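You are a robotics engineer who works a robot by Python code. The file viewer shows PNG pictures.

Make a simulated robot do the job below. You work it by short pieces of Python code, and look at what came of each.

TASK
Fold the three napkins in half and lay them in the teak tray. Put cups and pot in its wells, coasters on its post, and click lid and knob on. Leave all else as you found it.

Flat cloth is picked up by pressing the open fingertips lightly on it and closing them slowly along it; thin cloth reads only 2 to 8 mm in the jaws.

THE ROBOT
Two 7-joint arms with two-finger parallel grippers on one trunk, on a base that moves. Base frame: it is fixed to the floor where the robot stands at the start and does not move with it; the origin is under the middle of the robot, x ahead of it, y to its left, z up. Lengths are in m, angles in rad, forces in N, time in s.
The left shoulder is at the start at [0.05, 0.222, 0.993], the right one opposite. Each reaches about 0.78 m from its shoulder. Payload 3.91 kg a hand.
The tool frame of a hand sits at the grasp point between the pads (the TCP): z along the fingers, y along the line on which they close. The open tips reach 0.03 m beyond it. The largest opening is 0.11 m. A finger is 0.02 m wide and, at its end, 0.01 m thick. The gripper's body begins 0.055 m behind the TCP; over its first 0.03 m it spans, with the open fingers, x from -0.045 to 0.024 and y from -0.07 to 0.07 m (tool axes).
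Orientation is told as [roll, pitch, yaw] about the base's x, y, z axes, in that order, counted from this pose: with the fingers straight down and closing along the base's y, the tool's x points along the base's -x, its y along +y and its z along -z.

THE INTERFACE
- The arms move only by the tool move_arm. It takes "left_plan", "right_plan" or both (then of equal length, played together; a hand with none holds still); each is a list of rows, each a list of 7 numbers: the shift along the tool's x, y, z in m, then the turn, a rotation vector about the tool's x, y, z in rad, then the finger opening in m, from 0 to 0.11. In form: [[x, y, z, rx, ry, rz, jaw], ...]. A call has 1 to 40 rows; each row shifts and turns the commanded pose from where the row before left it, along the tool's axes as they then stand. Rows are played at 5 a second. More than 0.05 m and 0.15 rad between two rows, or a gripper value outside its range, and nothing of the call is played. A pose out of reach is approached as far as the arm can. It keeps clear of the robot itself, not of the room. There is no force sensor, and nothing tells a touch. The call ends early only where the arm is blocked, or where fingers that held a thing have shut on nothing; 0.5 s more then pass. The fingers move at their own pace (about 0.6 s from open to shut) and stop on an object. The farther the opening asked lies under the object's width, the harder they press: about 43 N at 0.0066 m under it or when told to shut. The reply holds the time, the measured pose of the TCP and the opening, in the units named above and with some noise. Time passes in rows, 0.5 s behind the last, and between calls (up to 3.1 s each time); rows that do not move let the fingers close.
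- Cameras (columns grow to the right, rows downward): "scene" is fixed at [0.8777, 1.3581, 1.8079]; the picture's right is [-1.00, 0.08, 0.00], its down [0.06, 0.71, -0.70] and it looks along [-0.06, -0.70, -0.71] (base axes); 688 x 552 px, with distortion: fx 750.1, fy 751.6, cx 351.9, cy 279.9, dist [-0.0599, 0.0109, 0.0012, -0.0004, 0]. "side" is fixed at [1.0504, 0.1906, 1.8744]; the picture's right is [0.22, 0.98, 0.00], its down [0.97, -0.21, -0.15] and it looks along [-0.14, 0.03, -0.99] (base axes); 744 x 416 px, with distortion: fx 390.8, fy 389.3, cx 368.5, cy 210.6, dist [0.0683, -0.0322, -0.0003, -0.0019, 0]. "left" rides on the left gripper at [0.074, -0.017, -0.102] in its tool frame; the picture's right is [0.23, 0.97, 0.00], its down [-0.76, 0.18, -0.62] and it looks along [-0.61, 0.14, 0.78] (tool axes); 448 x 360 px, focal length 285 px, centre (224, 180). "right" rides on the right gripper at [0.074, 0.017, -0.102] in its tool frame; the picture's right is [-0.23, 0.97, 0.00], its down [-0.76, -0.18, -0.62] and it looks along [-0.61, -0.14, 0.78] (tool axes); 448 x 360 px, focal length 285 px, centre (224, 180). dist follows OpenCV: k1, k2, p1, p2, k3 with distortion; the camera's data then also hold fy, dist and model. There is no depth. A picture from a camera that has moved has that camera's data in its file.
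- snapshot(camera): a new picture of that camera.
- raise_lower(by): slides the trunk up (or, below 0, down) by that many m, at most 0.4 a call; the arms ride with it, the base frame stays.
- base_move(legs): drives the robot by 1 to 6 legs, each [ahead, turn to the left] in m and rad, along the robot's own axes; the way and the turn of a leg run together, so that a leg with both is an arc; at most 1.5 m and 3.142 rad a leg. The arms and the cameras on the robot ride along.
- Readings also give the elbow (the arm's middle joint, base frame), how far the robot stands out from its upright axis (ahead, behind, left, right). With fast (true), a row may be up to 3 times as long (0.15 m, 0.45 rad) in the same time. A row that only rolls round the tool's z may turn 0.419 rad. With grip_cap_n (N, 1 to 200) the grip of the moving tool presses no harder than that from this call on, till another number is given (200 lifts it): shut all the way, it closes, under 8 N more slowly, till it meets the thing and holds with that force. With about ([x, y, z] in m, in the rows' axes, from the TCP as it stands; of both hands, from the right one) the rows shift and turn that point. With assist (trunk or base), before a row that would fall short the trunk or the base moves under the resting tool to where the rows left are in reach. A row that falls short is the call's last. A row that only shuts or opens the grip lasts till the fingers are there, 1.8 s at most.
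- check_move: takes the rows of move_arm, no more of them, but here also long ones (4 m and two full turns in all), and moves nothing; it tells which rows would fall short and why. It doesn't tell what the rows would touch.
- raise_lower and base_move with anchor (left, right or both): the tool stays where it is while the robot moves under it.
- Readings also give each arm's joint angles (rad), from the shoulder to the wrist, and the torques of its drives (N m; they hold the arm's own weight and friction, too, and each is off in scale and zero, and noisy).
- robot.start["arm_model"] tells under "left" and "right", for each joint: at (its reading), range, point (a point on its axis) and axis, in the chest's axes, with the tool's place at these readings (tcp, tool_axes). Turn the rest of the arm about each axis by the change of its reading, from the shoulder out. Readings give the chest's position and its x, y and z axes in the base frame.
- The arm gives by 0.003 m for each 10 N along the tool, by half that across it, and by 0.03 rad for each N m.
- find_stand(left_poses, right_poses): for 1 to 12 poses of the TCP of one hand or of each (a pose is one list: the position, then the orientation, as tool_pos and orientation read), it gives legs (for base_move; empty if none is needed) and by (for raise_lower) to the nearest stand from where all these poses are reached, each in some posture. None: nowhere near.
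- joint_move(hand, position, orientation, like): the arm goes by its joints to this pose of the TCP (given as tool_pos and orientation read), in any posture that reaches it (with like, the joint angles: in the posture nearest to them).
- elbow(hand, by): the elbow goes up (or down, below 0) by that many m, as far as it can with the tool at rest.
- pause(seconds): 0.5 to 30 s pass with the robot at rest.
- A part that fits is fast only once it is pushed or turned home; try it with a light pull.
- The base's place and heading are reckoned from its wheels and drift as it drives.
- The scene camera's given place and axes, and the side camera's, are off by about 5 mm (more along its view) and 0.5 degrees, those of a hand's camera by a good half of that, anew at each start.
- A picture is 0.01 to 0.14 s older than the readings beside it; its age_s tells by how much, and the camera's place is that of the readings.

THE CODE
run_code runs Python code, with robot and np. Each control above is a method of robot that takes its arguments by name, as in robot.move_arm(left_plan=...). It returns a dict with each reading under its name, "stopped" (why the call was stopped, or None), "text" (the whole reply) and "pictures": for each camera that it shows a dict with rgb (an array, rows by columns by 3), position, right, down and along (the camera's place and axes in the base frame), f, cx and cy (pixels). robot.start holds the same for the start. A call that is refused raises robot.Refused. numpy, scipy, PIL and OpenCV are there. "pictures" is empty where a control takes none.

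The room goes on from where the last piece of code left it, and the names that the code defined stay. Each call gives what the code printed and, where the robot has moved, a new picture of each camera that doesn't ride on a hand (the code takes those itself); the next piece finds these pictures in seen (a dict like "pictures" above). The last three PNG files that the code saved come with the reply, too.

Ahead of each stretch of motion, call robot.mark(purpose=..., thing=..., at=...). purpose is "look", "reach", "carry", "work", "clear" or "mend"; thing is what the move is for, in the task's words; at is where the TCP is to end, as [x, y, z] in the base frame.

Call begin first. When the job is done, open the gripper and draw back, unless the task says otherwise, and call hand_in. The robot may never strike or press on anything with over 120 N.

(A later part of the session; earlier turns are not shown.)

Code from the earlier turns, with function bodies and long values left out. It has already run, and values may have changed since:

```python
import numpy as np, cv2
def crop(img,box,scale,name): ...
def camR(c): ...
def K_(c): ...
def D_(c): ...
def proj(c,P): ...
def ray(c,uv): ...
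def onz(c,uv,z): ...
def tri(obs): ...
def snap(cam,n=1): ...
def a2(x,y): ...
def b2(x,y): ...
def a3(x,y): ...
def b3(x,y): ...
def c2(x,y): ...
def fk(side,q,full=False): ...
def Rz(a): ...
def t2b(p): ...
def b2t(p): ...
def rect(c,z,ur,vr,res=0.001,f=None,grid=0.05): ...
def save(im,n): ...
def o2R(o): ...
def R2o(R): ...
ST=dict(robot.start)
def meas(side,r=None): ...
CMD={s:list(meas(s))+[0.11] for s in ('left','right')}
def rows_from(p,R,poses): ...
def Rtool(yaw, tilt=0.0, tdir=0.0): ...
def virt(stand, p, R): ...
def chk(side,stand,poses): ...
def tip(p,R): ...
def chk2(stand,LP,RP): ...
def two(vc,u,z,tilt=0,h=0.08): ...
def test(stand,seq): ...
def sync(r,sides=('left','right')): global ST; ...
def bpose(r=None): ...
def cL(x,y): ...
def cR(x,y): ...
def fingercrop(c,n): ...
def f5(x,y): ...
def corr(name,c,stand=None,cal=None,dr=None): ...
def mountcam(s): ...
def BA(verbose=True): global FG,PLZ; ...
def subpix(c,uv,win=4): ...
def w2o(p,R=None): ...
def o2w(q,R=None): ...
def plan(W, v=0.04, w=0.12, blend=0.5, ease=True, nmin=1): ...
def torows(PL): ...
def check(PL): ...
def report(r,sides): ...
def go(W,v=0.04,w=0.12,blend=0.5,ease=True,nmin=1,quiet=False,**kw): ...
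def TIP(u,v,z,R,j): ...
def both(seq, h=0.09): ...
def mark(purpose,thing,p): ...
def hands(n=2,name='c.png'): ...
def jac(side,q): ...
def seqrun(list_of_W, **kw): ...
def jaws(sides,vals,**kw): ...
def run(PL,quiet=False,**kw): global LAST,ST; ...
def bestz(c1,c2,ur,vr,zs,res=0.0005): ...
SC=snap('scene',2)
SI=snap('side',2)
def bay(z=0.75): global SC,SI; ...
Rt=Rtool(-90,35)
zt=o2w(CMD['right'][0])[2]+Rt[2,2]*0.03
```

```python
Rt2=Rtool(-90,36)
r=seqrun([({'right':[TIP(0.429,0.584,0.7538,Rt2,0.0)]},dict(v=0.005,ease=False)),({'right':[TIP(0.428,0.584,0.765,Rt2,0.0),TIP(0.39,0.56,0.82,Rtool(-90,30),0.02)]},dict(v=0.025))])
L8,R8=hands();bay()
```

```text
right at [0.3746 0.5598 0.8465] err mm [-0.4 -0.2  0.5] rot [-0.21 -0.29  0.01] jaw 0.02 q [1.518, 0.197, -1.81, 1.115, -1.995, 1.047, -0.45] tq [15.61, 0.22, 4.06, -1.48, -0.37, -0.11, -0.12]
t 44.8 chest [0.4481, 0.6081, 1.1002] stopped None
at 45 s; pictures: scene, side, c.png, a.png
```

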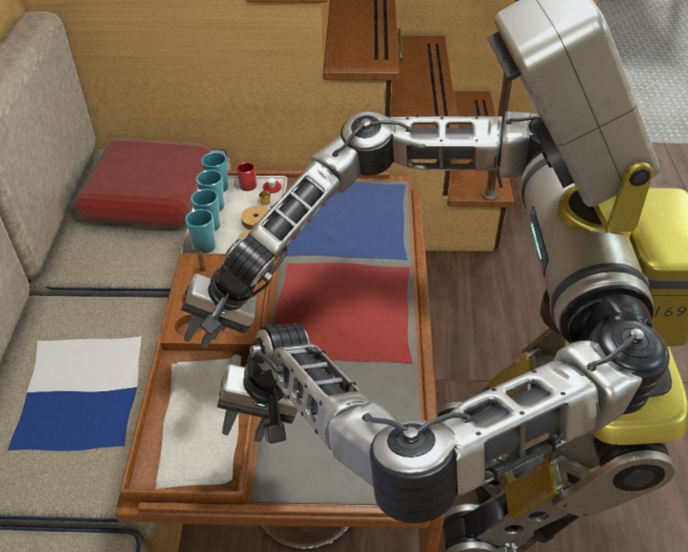

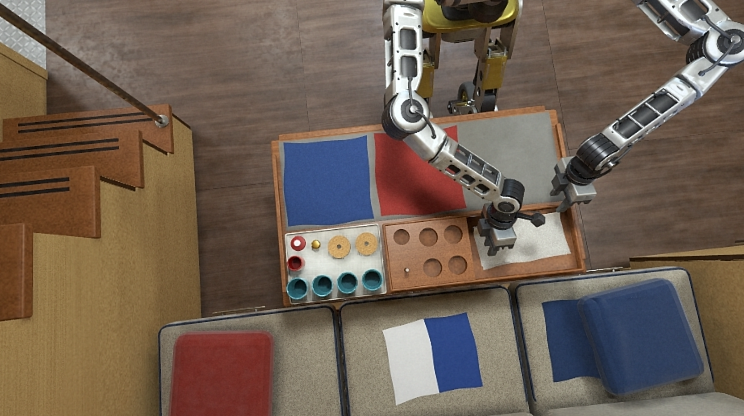

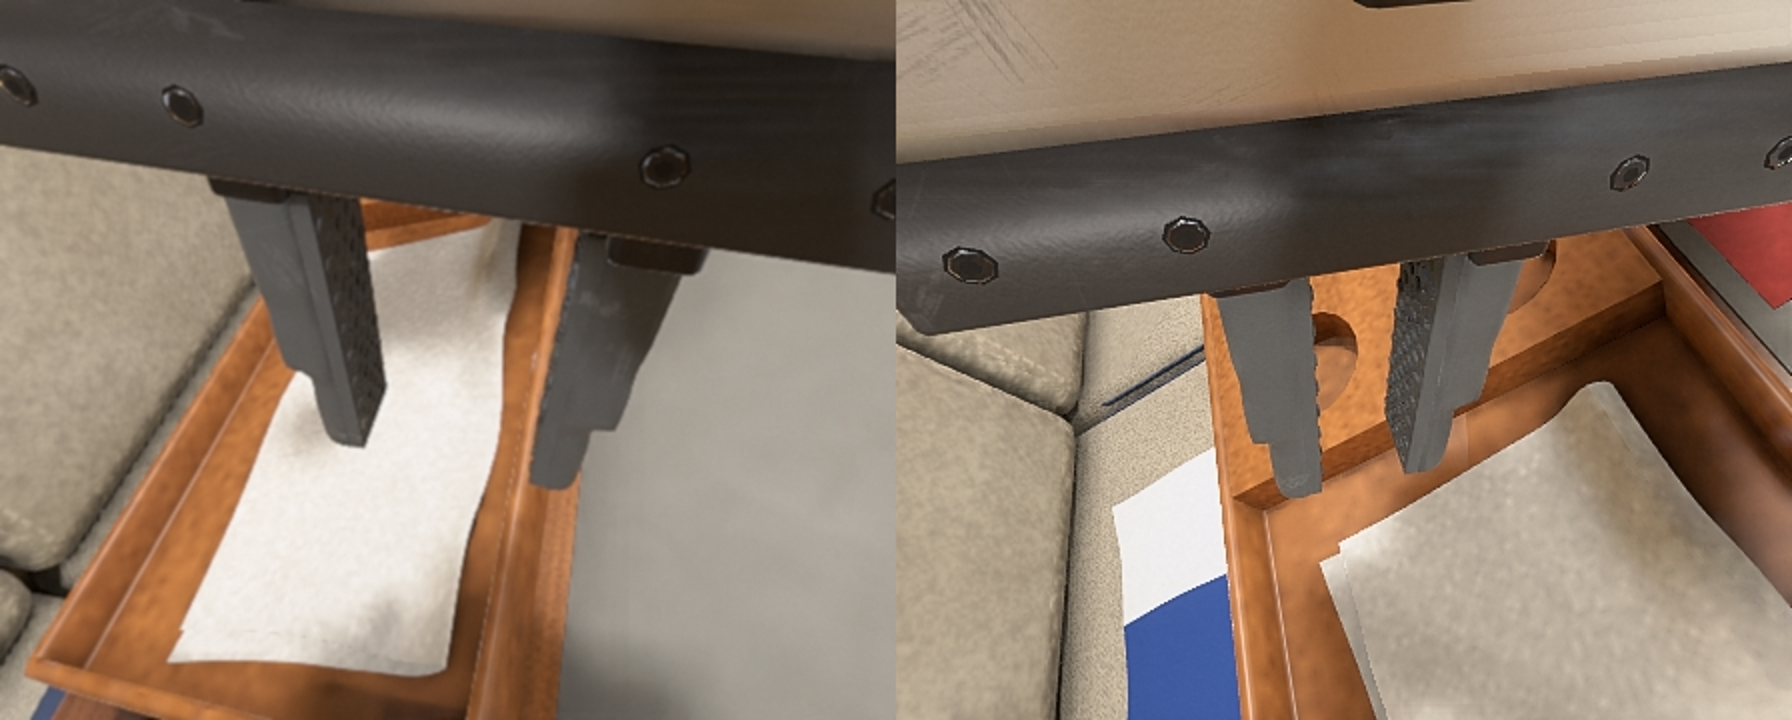

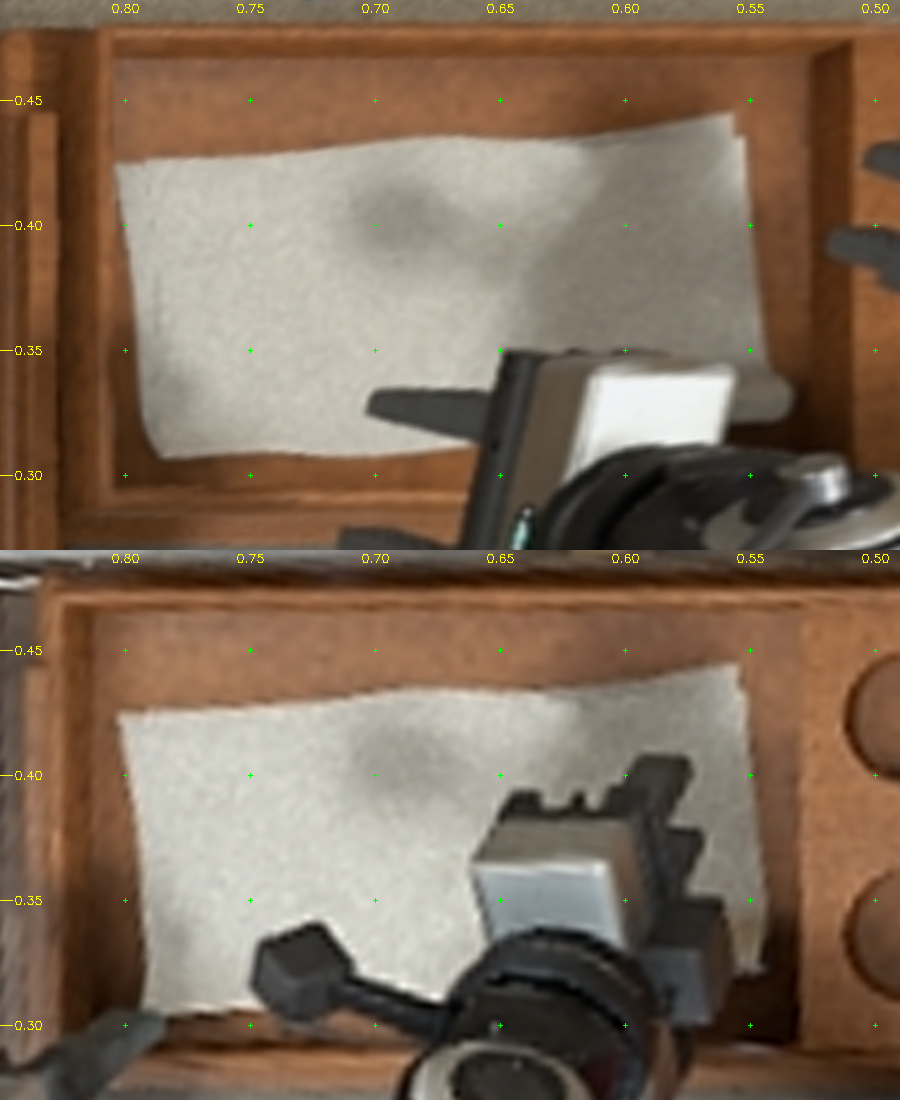

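```python
def both2(seq,h=0.09,du=0.001):
    return {'left':[TIP(u+du,vc+h,z,Rtool(-90,t),j) for u,vc,z,t,j in seq],'right':[TIP(u-du,vc-h,z,Rtool(-90,t),j) for u,vc,z,t,j in seq]}
VC=0.4135
mark('reach','red napkin',[0.137,VC-0.09,0.773])
r=seqrun([(both2([(0.145,VC+0.005,0.79,0,0.044),(0.138,VC,0.752,0,0.044)]),dict(v=0.04)),(both2([(0.138,VC,0.741,0,0.044)]),dict(v=0.004,ease=False))])
L8,R8=hands()
```

```text
left at [0.1393 0.5031 0.7733] err mm [ 0.3 -0.4  2.3] rot [-0.03 -0.23  0.13] jaw 0.0427 q [1.405, -0.133, -1.857, 1.281, 1.482, -1.272, -0.136] tq [9.91, -1.81, 4.23, -0.18, 0.05, 0.04, -0.02]
right at [0.1373 0.3229 0.7733] err mm [ 0.3 -0.6  2.3] rot [-0.01 -0.11  0.24] jaw 0.0429 q [1.471, 1.089, -1.936, 1.92, -1.782, 1.164, -0.674] tq [7.9, 1.5, 3.23, 0.25, 0.09, -0.2, -0.09]
t 48.1 chest [0.4476, 0.6083, 1.1027] stopped None
at 48 s; pictures: scene, side, c.png
```

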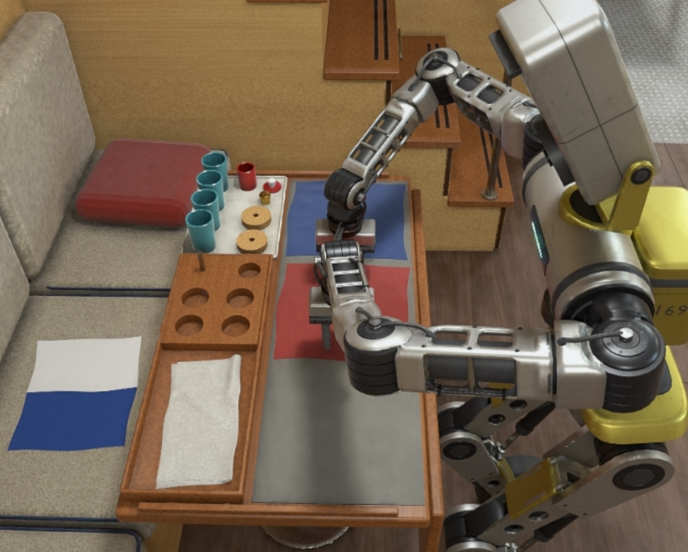

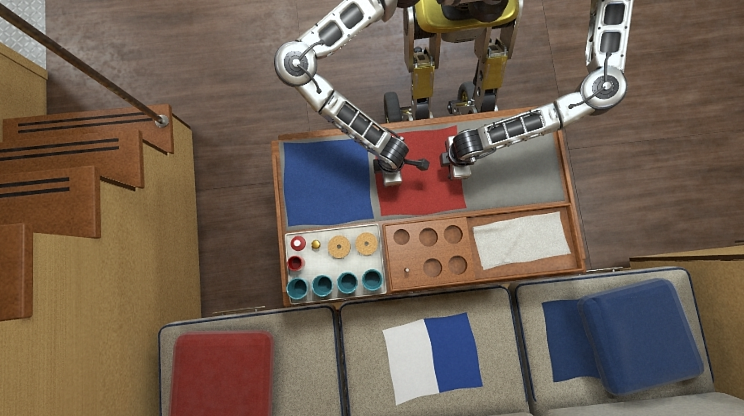

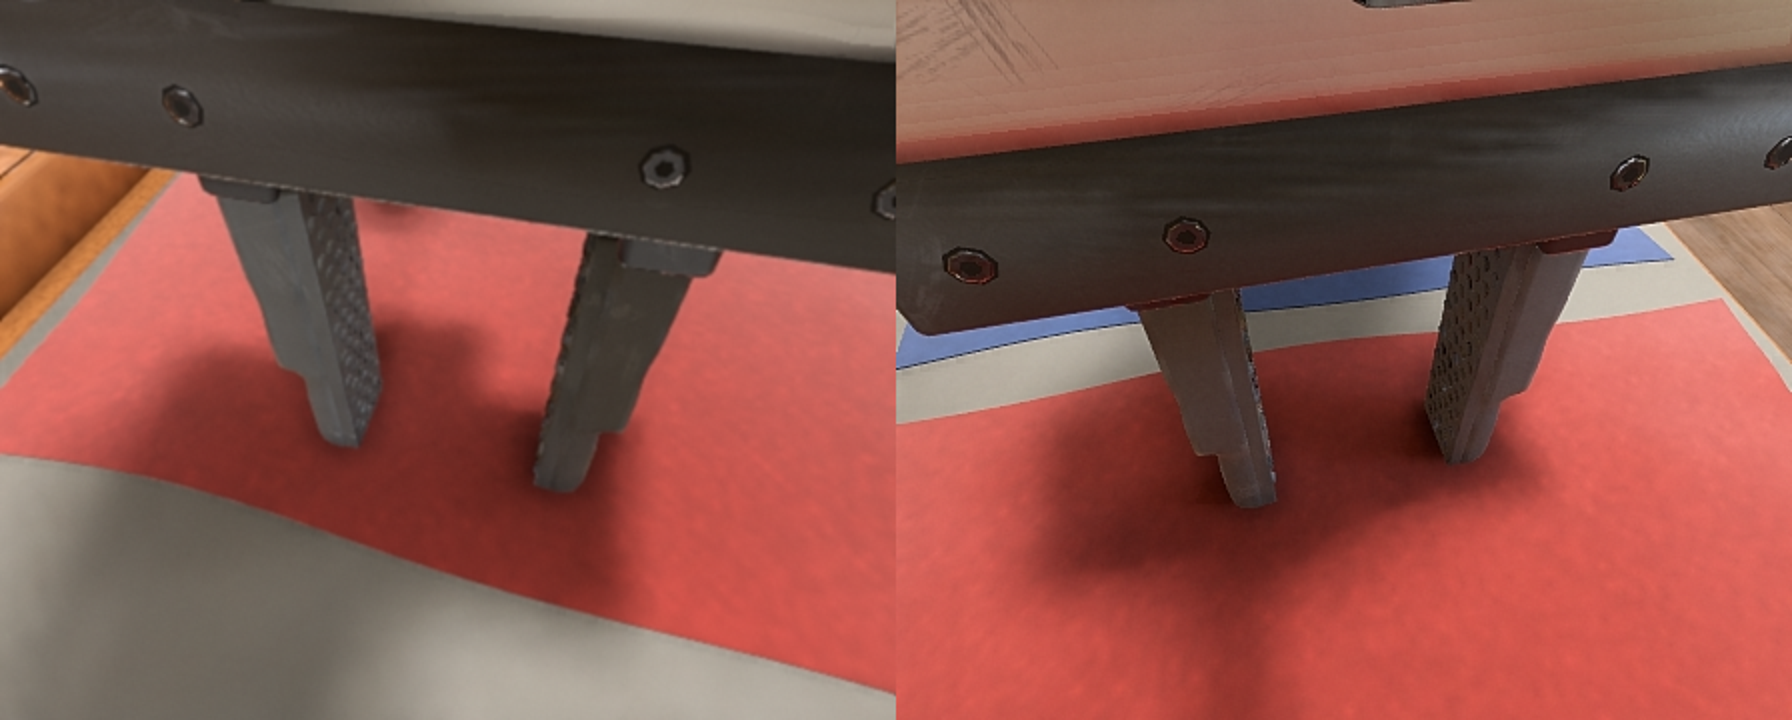

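```python
def pinch(vc,js,z=0.741,u=0.138):
    js=list(js)
    for k in range(4):
        W=both2([(u,vc,z,0,j) for j in js])
        try: return run({s:[w2o(p,R)+(j,) for p,R,j in W[s]] for s in W})
        except RuntimeError as e:
            print(e)
            if 'held thing' not in str(e): raise
            n=int(str(e).split('row ')[1].split()[0])
            js=js[n:] or js[-1:]
mark('work','red napkin',[0.137,VC-0.09,0.773])
r=pinch(VC,[0.040,0.036,0.032,0.028,0.024,0.020,0.016])
L8,R8=hands()
```

```text
left at [0.1388 0.5032 0.7733] err mm [-0.2 -0.3  2.3] rot [-0.28  0.03  0.01] jaw 0.0145 q [1.407, -0.127, -1.852, 1.288, 1.484, -1.274, -0.138] tq [10.0, 0.04, 4.27, -0.25, -0.28, -0.07, -0.02]
right at [0.1368 0.3236 0.7733] err mm [-0.2  0.1  2.3] rot [-0.13 -0.1   0.01] jaw 0.015 q [1.504, 1.084, -1.97, 1.925, -1.773, 1.155, -0.663] tq [8.24, 0.75, 3.32, -0.05, -0.05, -0.1, -0.08]
t 51.2 chest [0.4475, 0.6083, 1.1008] stopped None
at 51 s; pictures: scene, side, c.png
```

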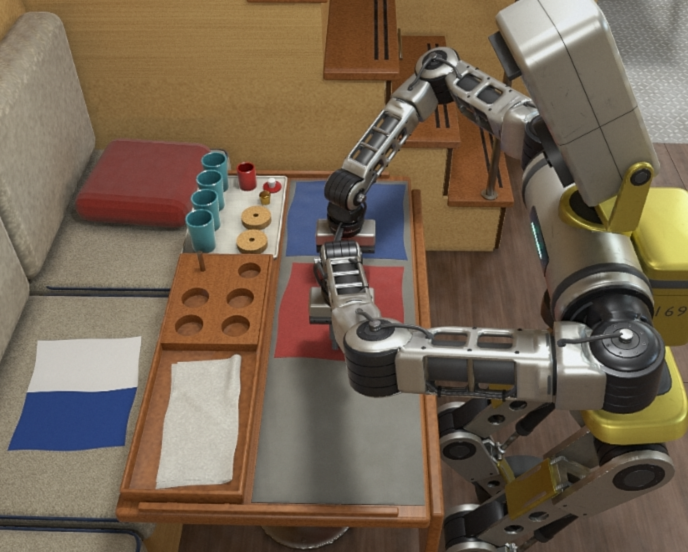

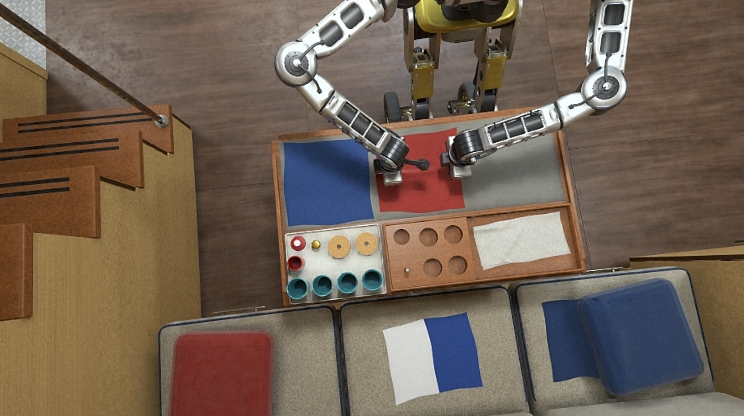

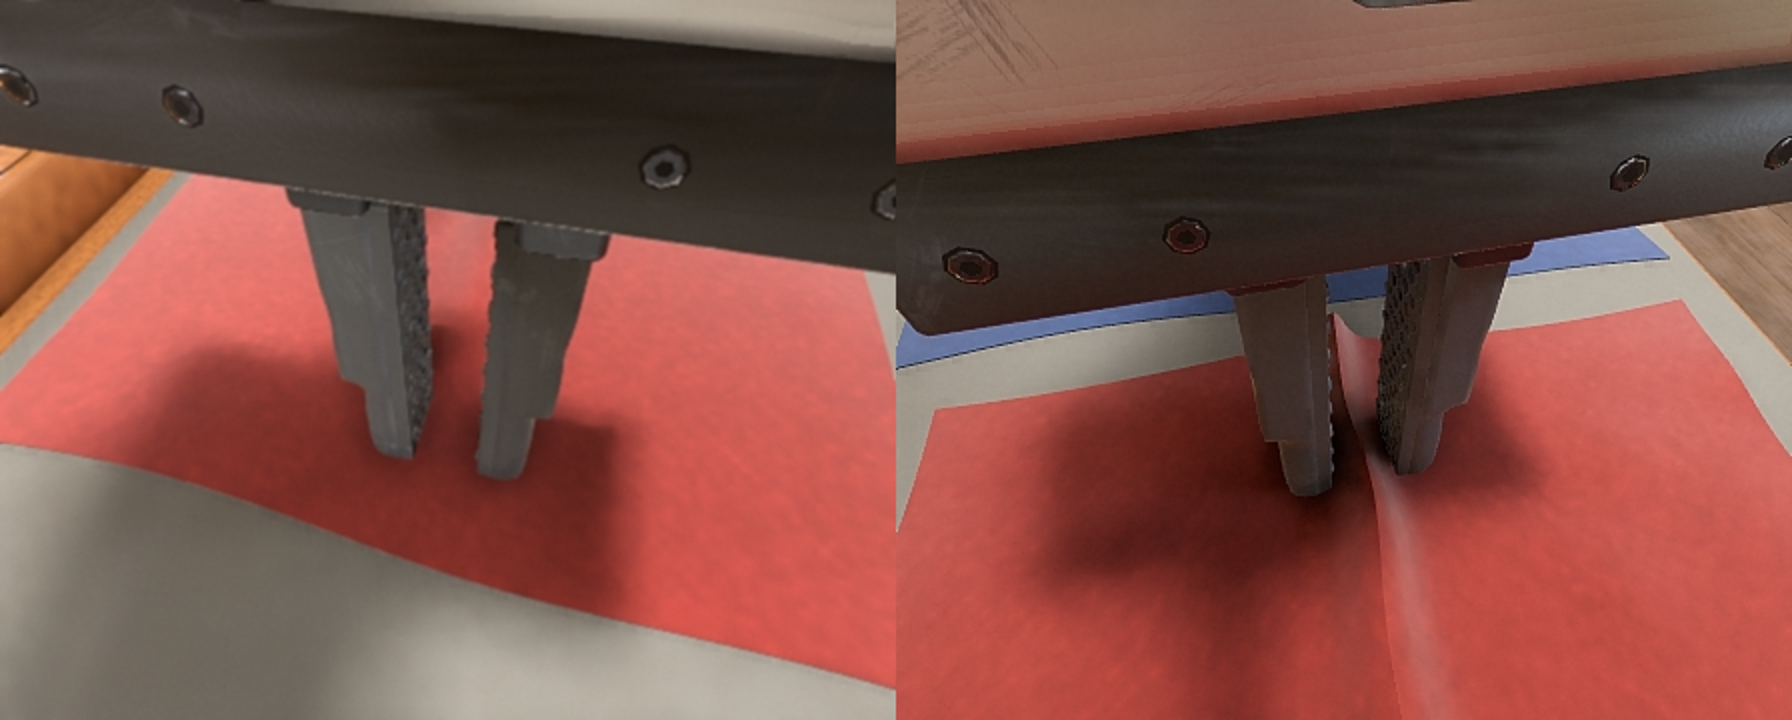

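```python
Rv=Rtool(-90,0)
def lr(seq,vc,u=0.138):
    W={'left':[TIP(u+0.001,vc+0.09,zl,Rv,jl) for zl,jl,zr,jr in seq],'right':[TIP(u-0.001,vc-0.09,zr,Rv,jr) for zl,jl,zr,jr in seq]}
    return {s:[w2o(p,R)+(j,) for p,R,j in W[s]] for s in W}
def runlr(seq,vc,u=0.138):
    seq=list(seq)
    for k in range(5):
        try: return run(lr(seq,vc,u))
        except RuntimeError as e:
            print(e)
            if 'held thing' not in str(e): raise
            n=int(str(e).split('row ')[1].split()[0]);seq=seq[n:] or seq[-1:]
mark('mend','red napkin',[0.139,VC+0.09,0.773])
r=runlr([(0.747,0.016,0.7415,0.011),(0.750,0.016,0.742,0.006),(0.751,0.035,0.743,0.0),(0.751,0.05,0.7435,0.0),(0.751,0.05,0.750,0.0),(0.751,0.05,0.756,0.0)],VC)
L8,R8=hands()
```

```text
left at [0.1395 0.5036 0.7815] err mm [0.5 0.1 0.5] rot [-0.24 -0.09  0.01] jaw 0.0504 q [1.438, -0.126, -1.861, 1.304, 1.51, -1.271, -0.131] tq [11.39, -1.03, 5.35, 0.12, -0.02, -0.04, 0.0]
right at [0.1373 0.3233 0.786 ] err mm [ 0.3 -0.2  0. ] rot [-0.01 -0.11  0.01] jaw 0.002 q [1.529, 1.1, -1.955, 1.944, -1.754, 1.187, -0.67] tq [9.87, 0.72, 4.04, 0.46, -0.03, 0.23, -0.02]
t 53.5 chest [0.4481, 0.608, 1.1011] stopped None
at 53 s; pictures: scene, side, c.png
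```

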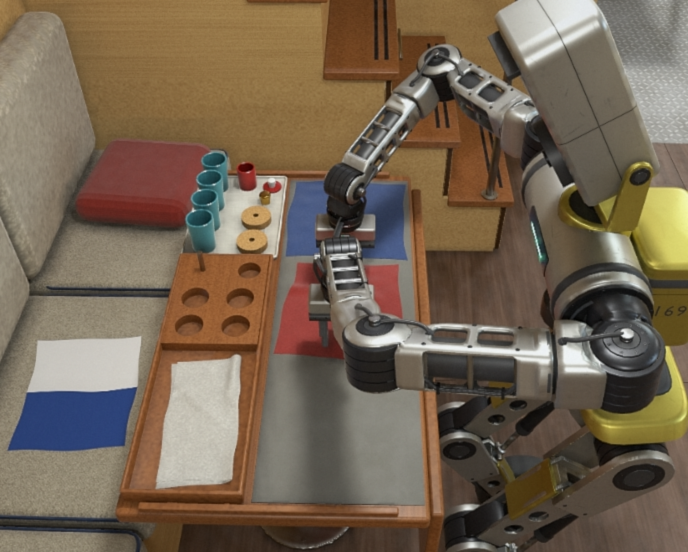

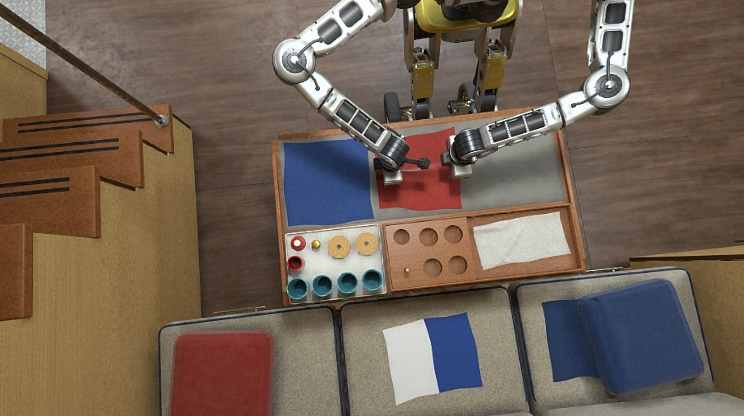

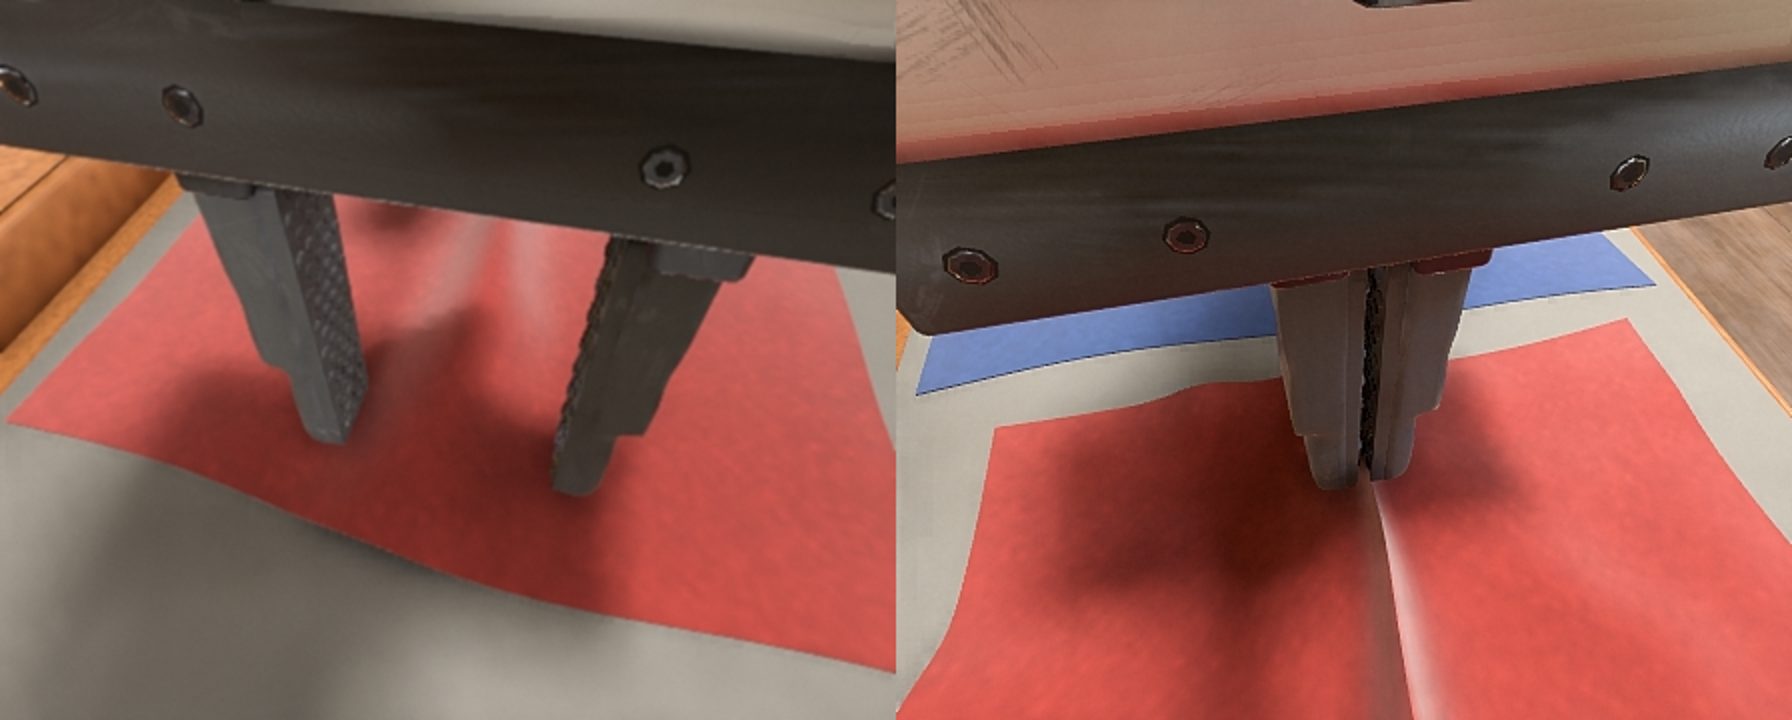

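```python
SC=snap('scene',2);SI=snap('side',2)
save(np.hstack([rect(corr('scene',SC),0.7427,(-0.02,0.3),(0.26,0.58),0.0005),rect(corr('side',SI),0.7427,(-0.02,0.3),(0.26,0.58),0.0005),rect(corr('left',L8,4),0.7427,(-0.02,0.3),(0.26,0.58),0.0005)]),'a.png')
```

```text
at 53 s; pictures: a.png
```

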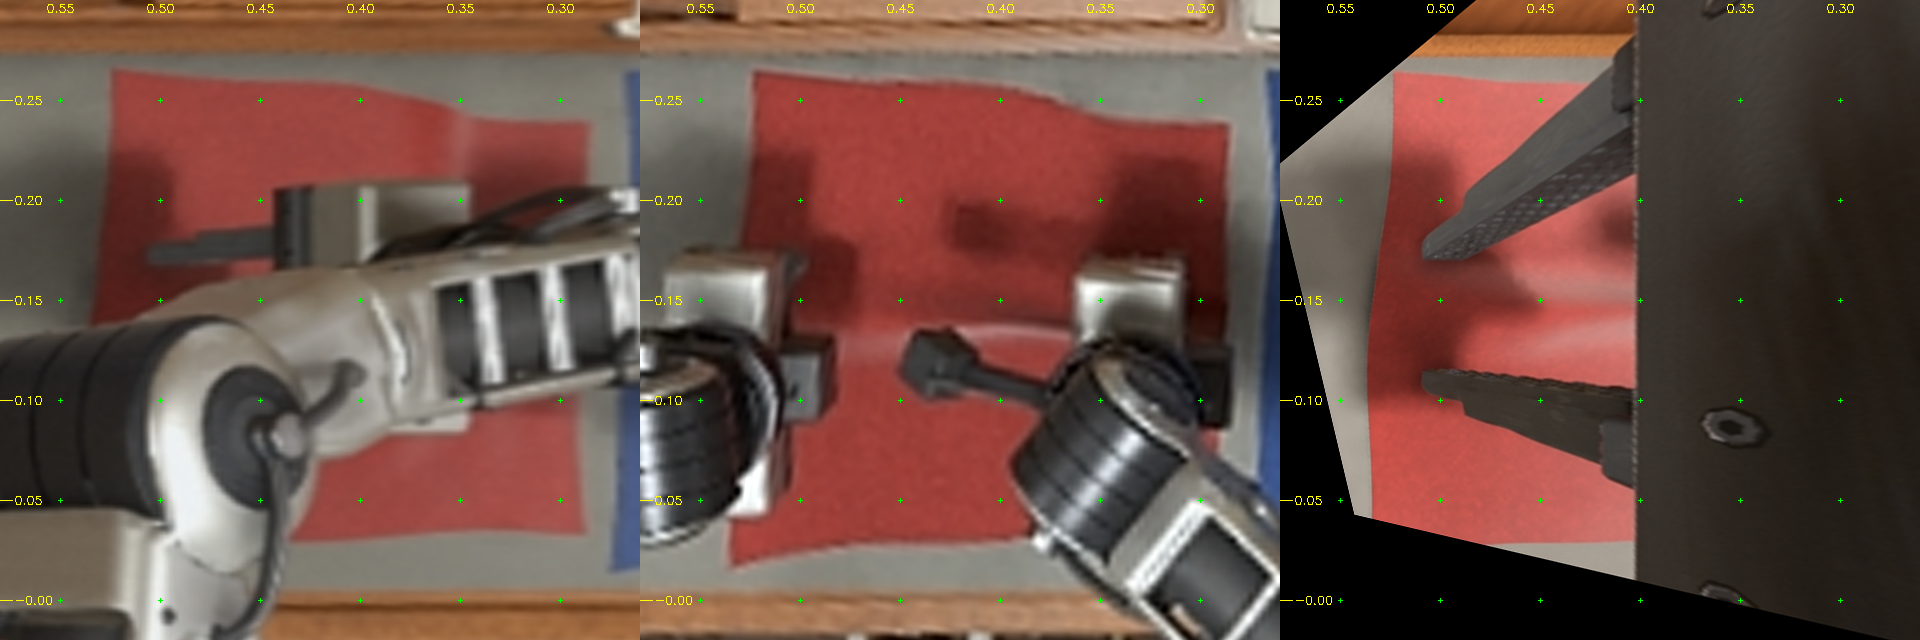

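```python
def lone(side,u,v,seq):
    seq=list(seq)
    for k in range(5):
        try: return run({side:[w2o(*TIP(u,v,z,Rv,j)[:2])+(j,) for z,j in seq]})
        except RuntimeError as e:
            print(e)
            if 'held thing' not in str(e): raise
            n=int(str(e).split('row ')[1].split()[0]);seq=seq[n:] or seq[-1:]
mark('work','red napkin',[0.142,0.497,0.773])
r=lone('left',0.142,0.497,[(0.746,0.05),(0.7405,0.05)]+[(0.7405,j) for j in (0.046,0.041,0.036,0.031,0.026,0.021,0.016)])
L8,R8=hands()
```

```text
left at [0.1424 0.4966 0.7732] err mm [ 0.4 -0.4  2.7] rot [-0.11  0.01 -0.16] jaw 0.0143 q [1.414, -0.159, -1.864, 1.243, 1.506, -1.267, -0.159] tq [9.31, -0.19, 3.2, -0.01, -0.22, -0.05, 0.06]
t 55.9 chest [0.4477, 0.6081, 1.1011] stopped None
at 56 s; pictures: scene, side, c.png
```

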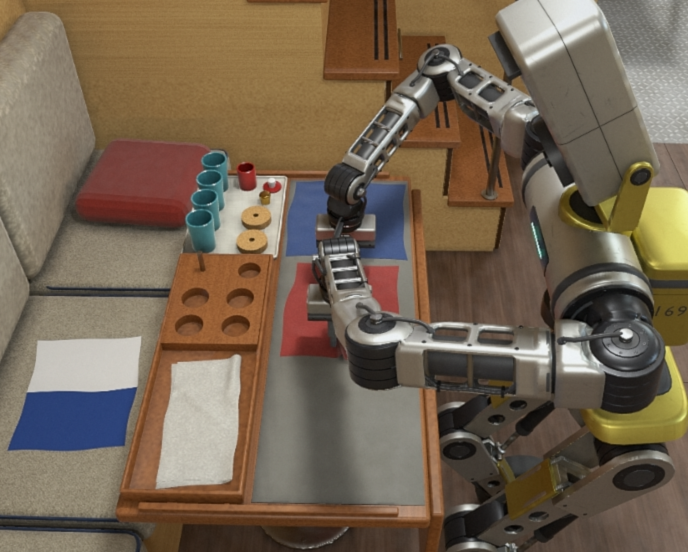

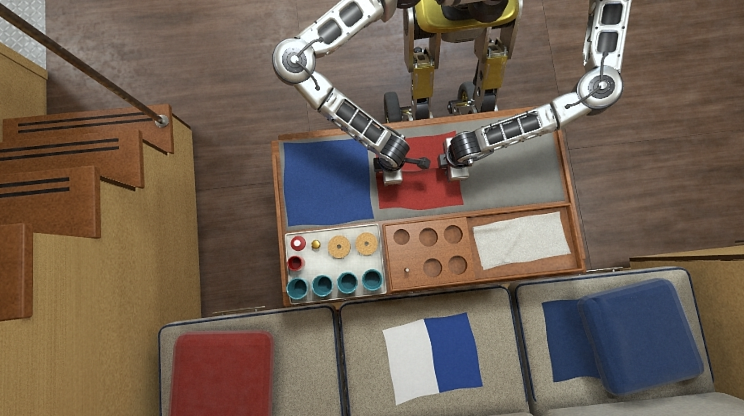

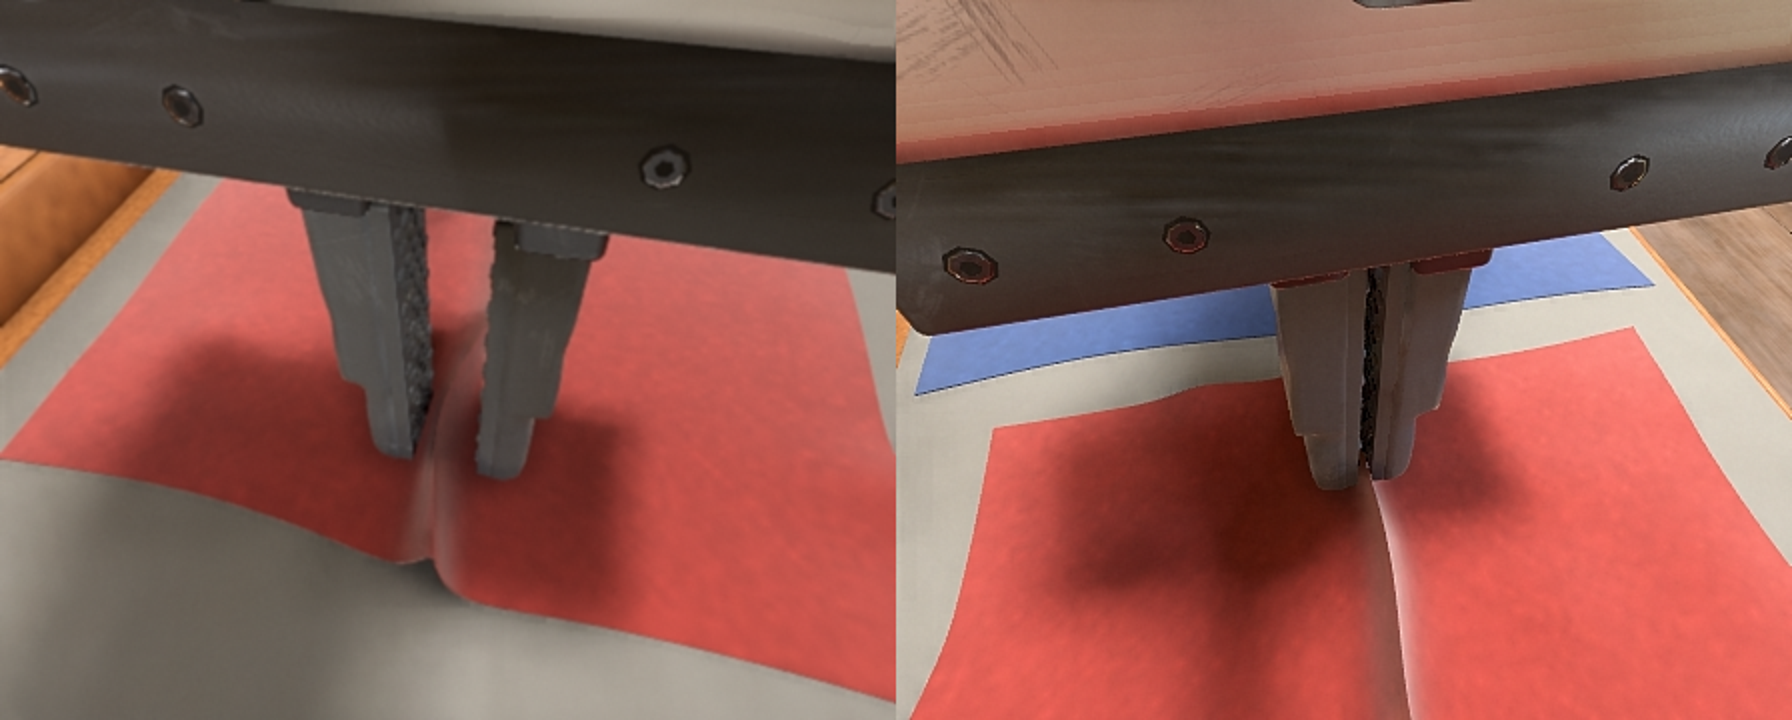

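```python
r=lone('left',0.142,0.497,[(0.741,0.011),(0.742,0.006),(0.743,0.0),(0.7435,0.0)])
SC=snap('scene',2);SI=snap('side',2)
save(np.hstack([rect(corr('scene',SC),0.7427,(-0.02,0.3),(0.26,0.58),0.0005),rect(corr('side',SI),0.7427,(-0.02,0.3),(0.26,0.58),0.0005)]),'a.png')
print(ST['left_gripper_width'],ST['right_gripper_width'])
if ST['left_gripper_width']>0.001 and ST['right_gripper_width']>0.001:
    mark('carry','red napkin',[0.312,0.58,0.792])
    H=0.0875
    r=go(both([(0.14,0.41,0.80,0,0.0),(0.145,0.43,0.895,0,0.0),(0.452,0.667,0.908,36,0.0)],h=H),v=0.027,blend=0.8)
    L8,R8=hands()
```

```text
left at [0.1425 0.4966 0.7734] err mm [ 0.5 -0.4 -0.1] rot [-0.13 -0.1  -0.16] jaw 0.002 q [1.414, -0.157, -1.862, 1.244, 1.504, -1.269, -0.159] tq [11.34, -0.81, 5.18, 0.12, -0.01, 0.05, 0.02]
t 57.5 chest [0.448, 0.6081, 1.1011] stopped None
0.002 0.002
left at [0.4341 0.7546 0.9328] err mm [-0.3  0.1  0.5] rot [ 0.12  0.   -0.16] jaw 0.0018 q [1.628, 0.328, -1.751, 0.988, 1.278, -0.979, -0.792] tq [15.87, 0.04, 4.71, -1.28, -0.56, 0.25, 0.06]
right at [0.434  0.5789 0.9329] err mm [-0.4 -0.6  0.6] rot [ 0.24  0.05 -0.04] jaw 0.002 q [1.623, 0.026, -1.77, 0.768, -1.871, 1.035, -0.667] tq [16.84, 1.48, 2.72, -1.53, -0.56, -0.24, -0.03]
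t 62.2 chest [0.448, 0.6079, 1.1004] stopped None
at 63 s; pictures: scene, side, a.png, c.png
```

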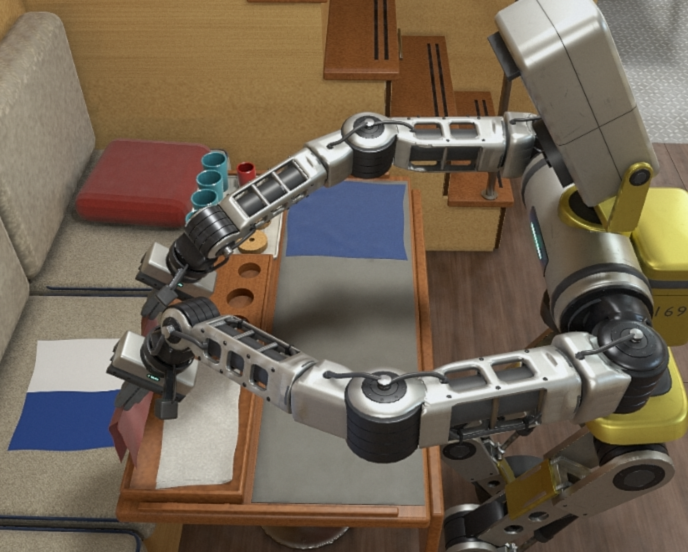

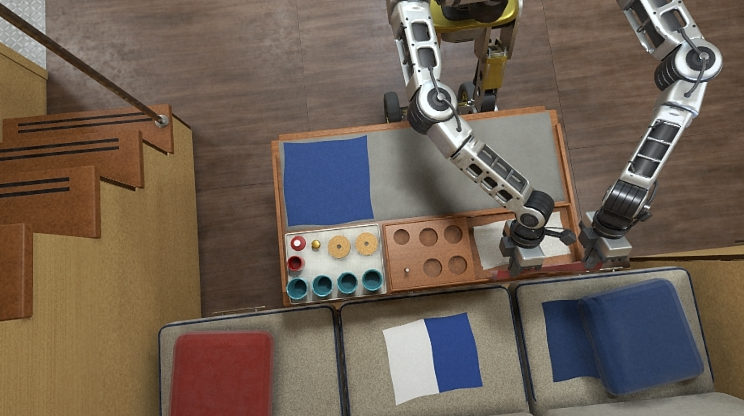

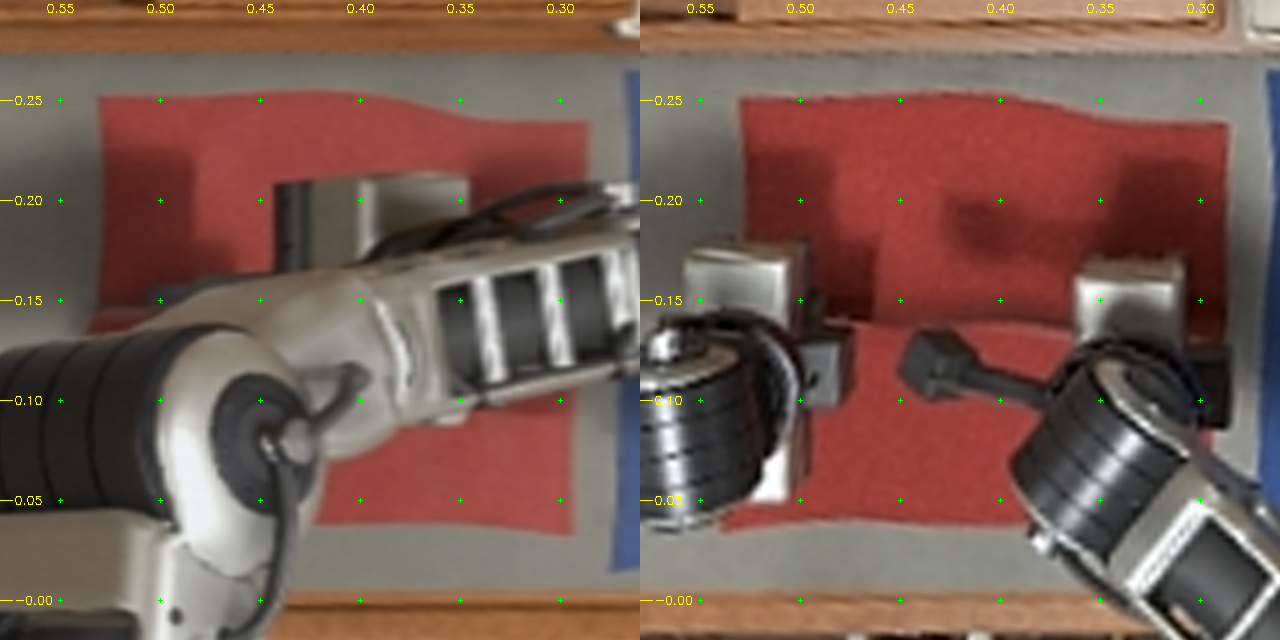

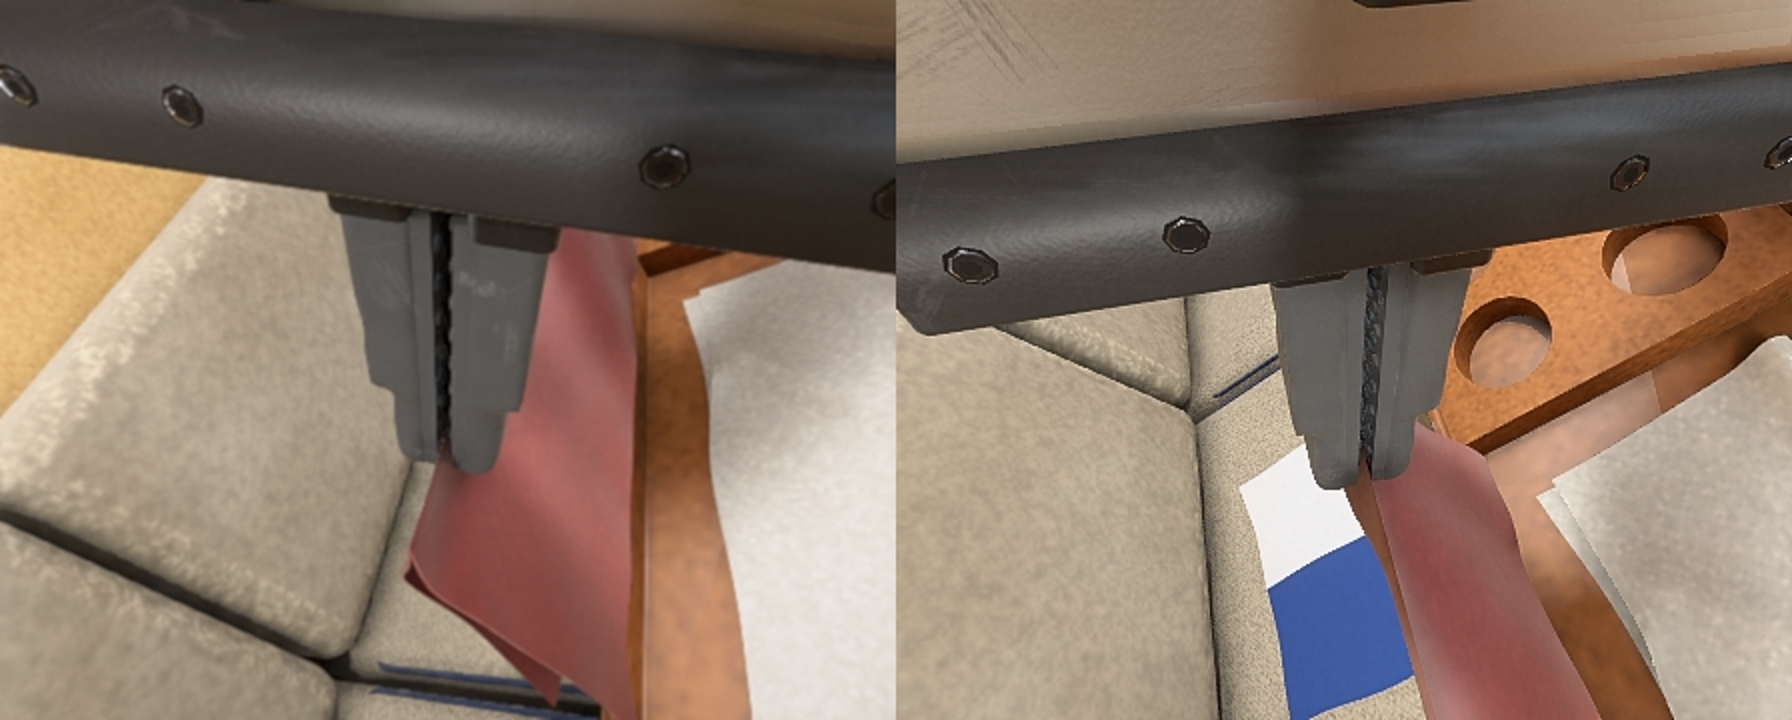

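```python
r=go(both([(0.436,0.666,0.872,36,0.0),(0.413,0.666,0.852,35,0.0),(0.386,0.666,0.822,33,0.0),(0.356,0.666,0.794,31,0.0),(0.333,0.666,0.770,29,0.0)],h=H),v=0.012,blend=0.6)
L8,R8=hands();bay(0.753)
```

```text
left at [0.318  0.7537 0.7961] err mm [-0.4  0.2 -0.1] rot [-0.13 -0.09 -0.04] jaw 0.0018 q [1.477, 0.518, -1.902, 1.473, 1.007, -0.942, -0.356] tq [13.17, 0.76, 5.81, -0.2, -0.35, 0.17, -0.01]
right at [0.3182 0.5783 0.7968] err mm [-0.3 -0.2  0.6] rot [-0.03 -0.22  0.01] jaw 0.002 q [1.478, 0.208, -1.918, 1.311, -2.107, 1.033, -0.188] tq [14.95, 0.95, 4.19, -1.11, -0.33, 0.13, -0.14]
t 67.3 chest [0.4481, 0.6081, 1.1026] stopped None
at 67 s; pictures: scene, side, c.png, a.png
```

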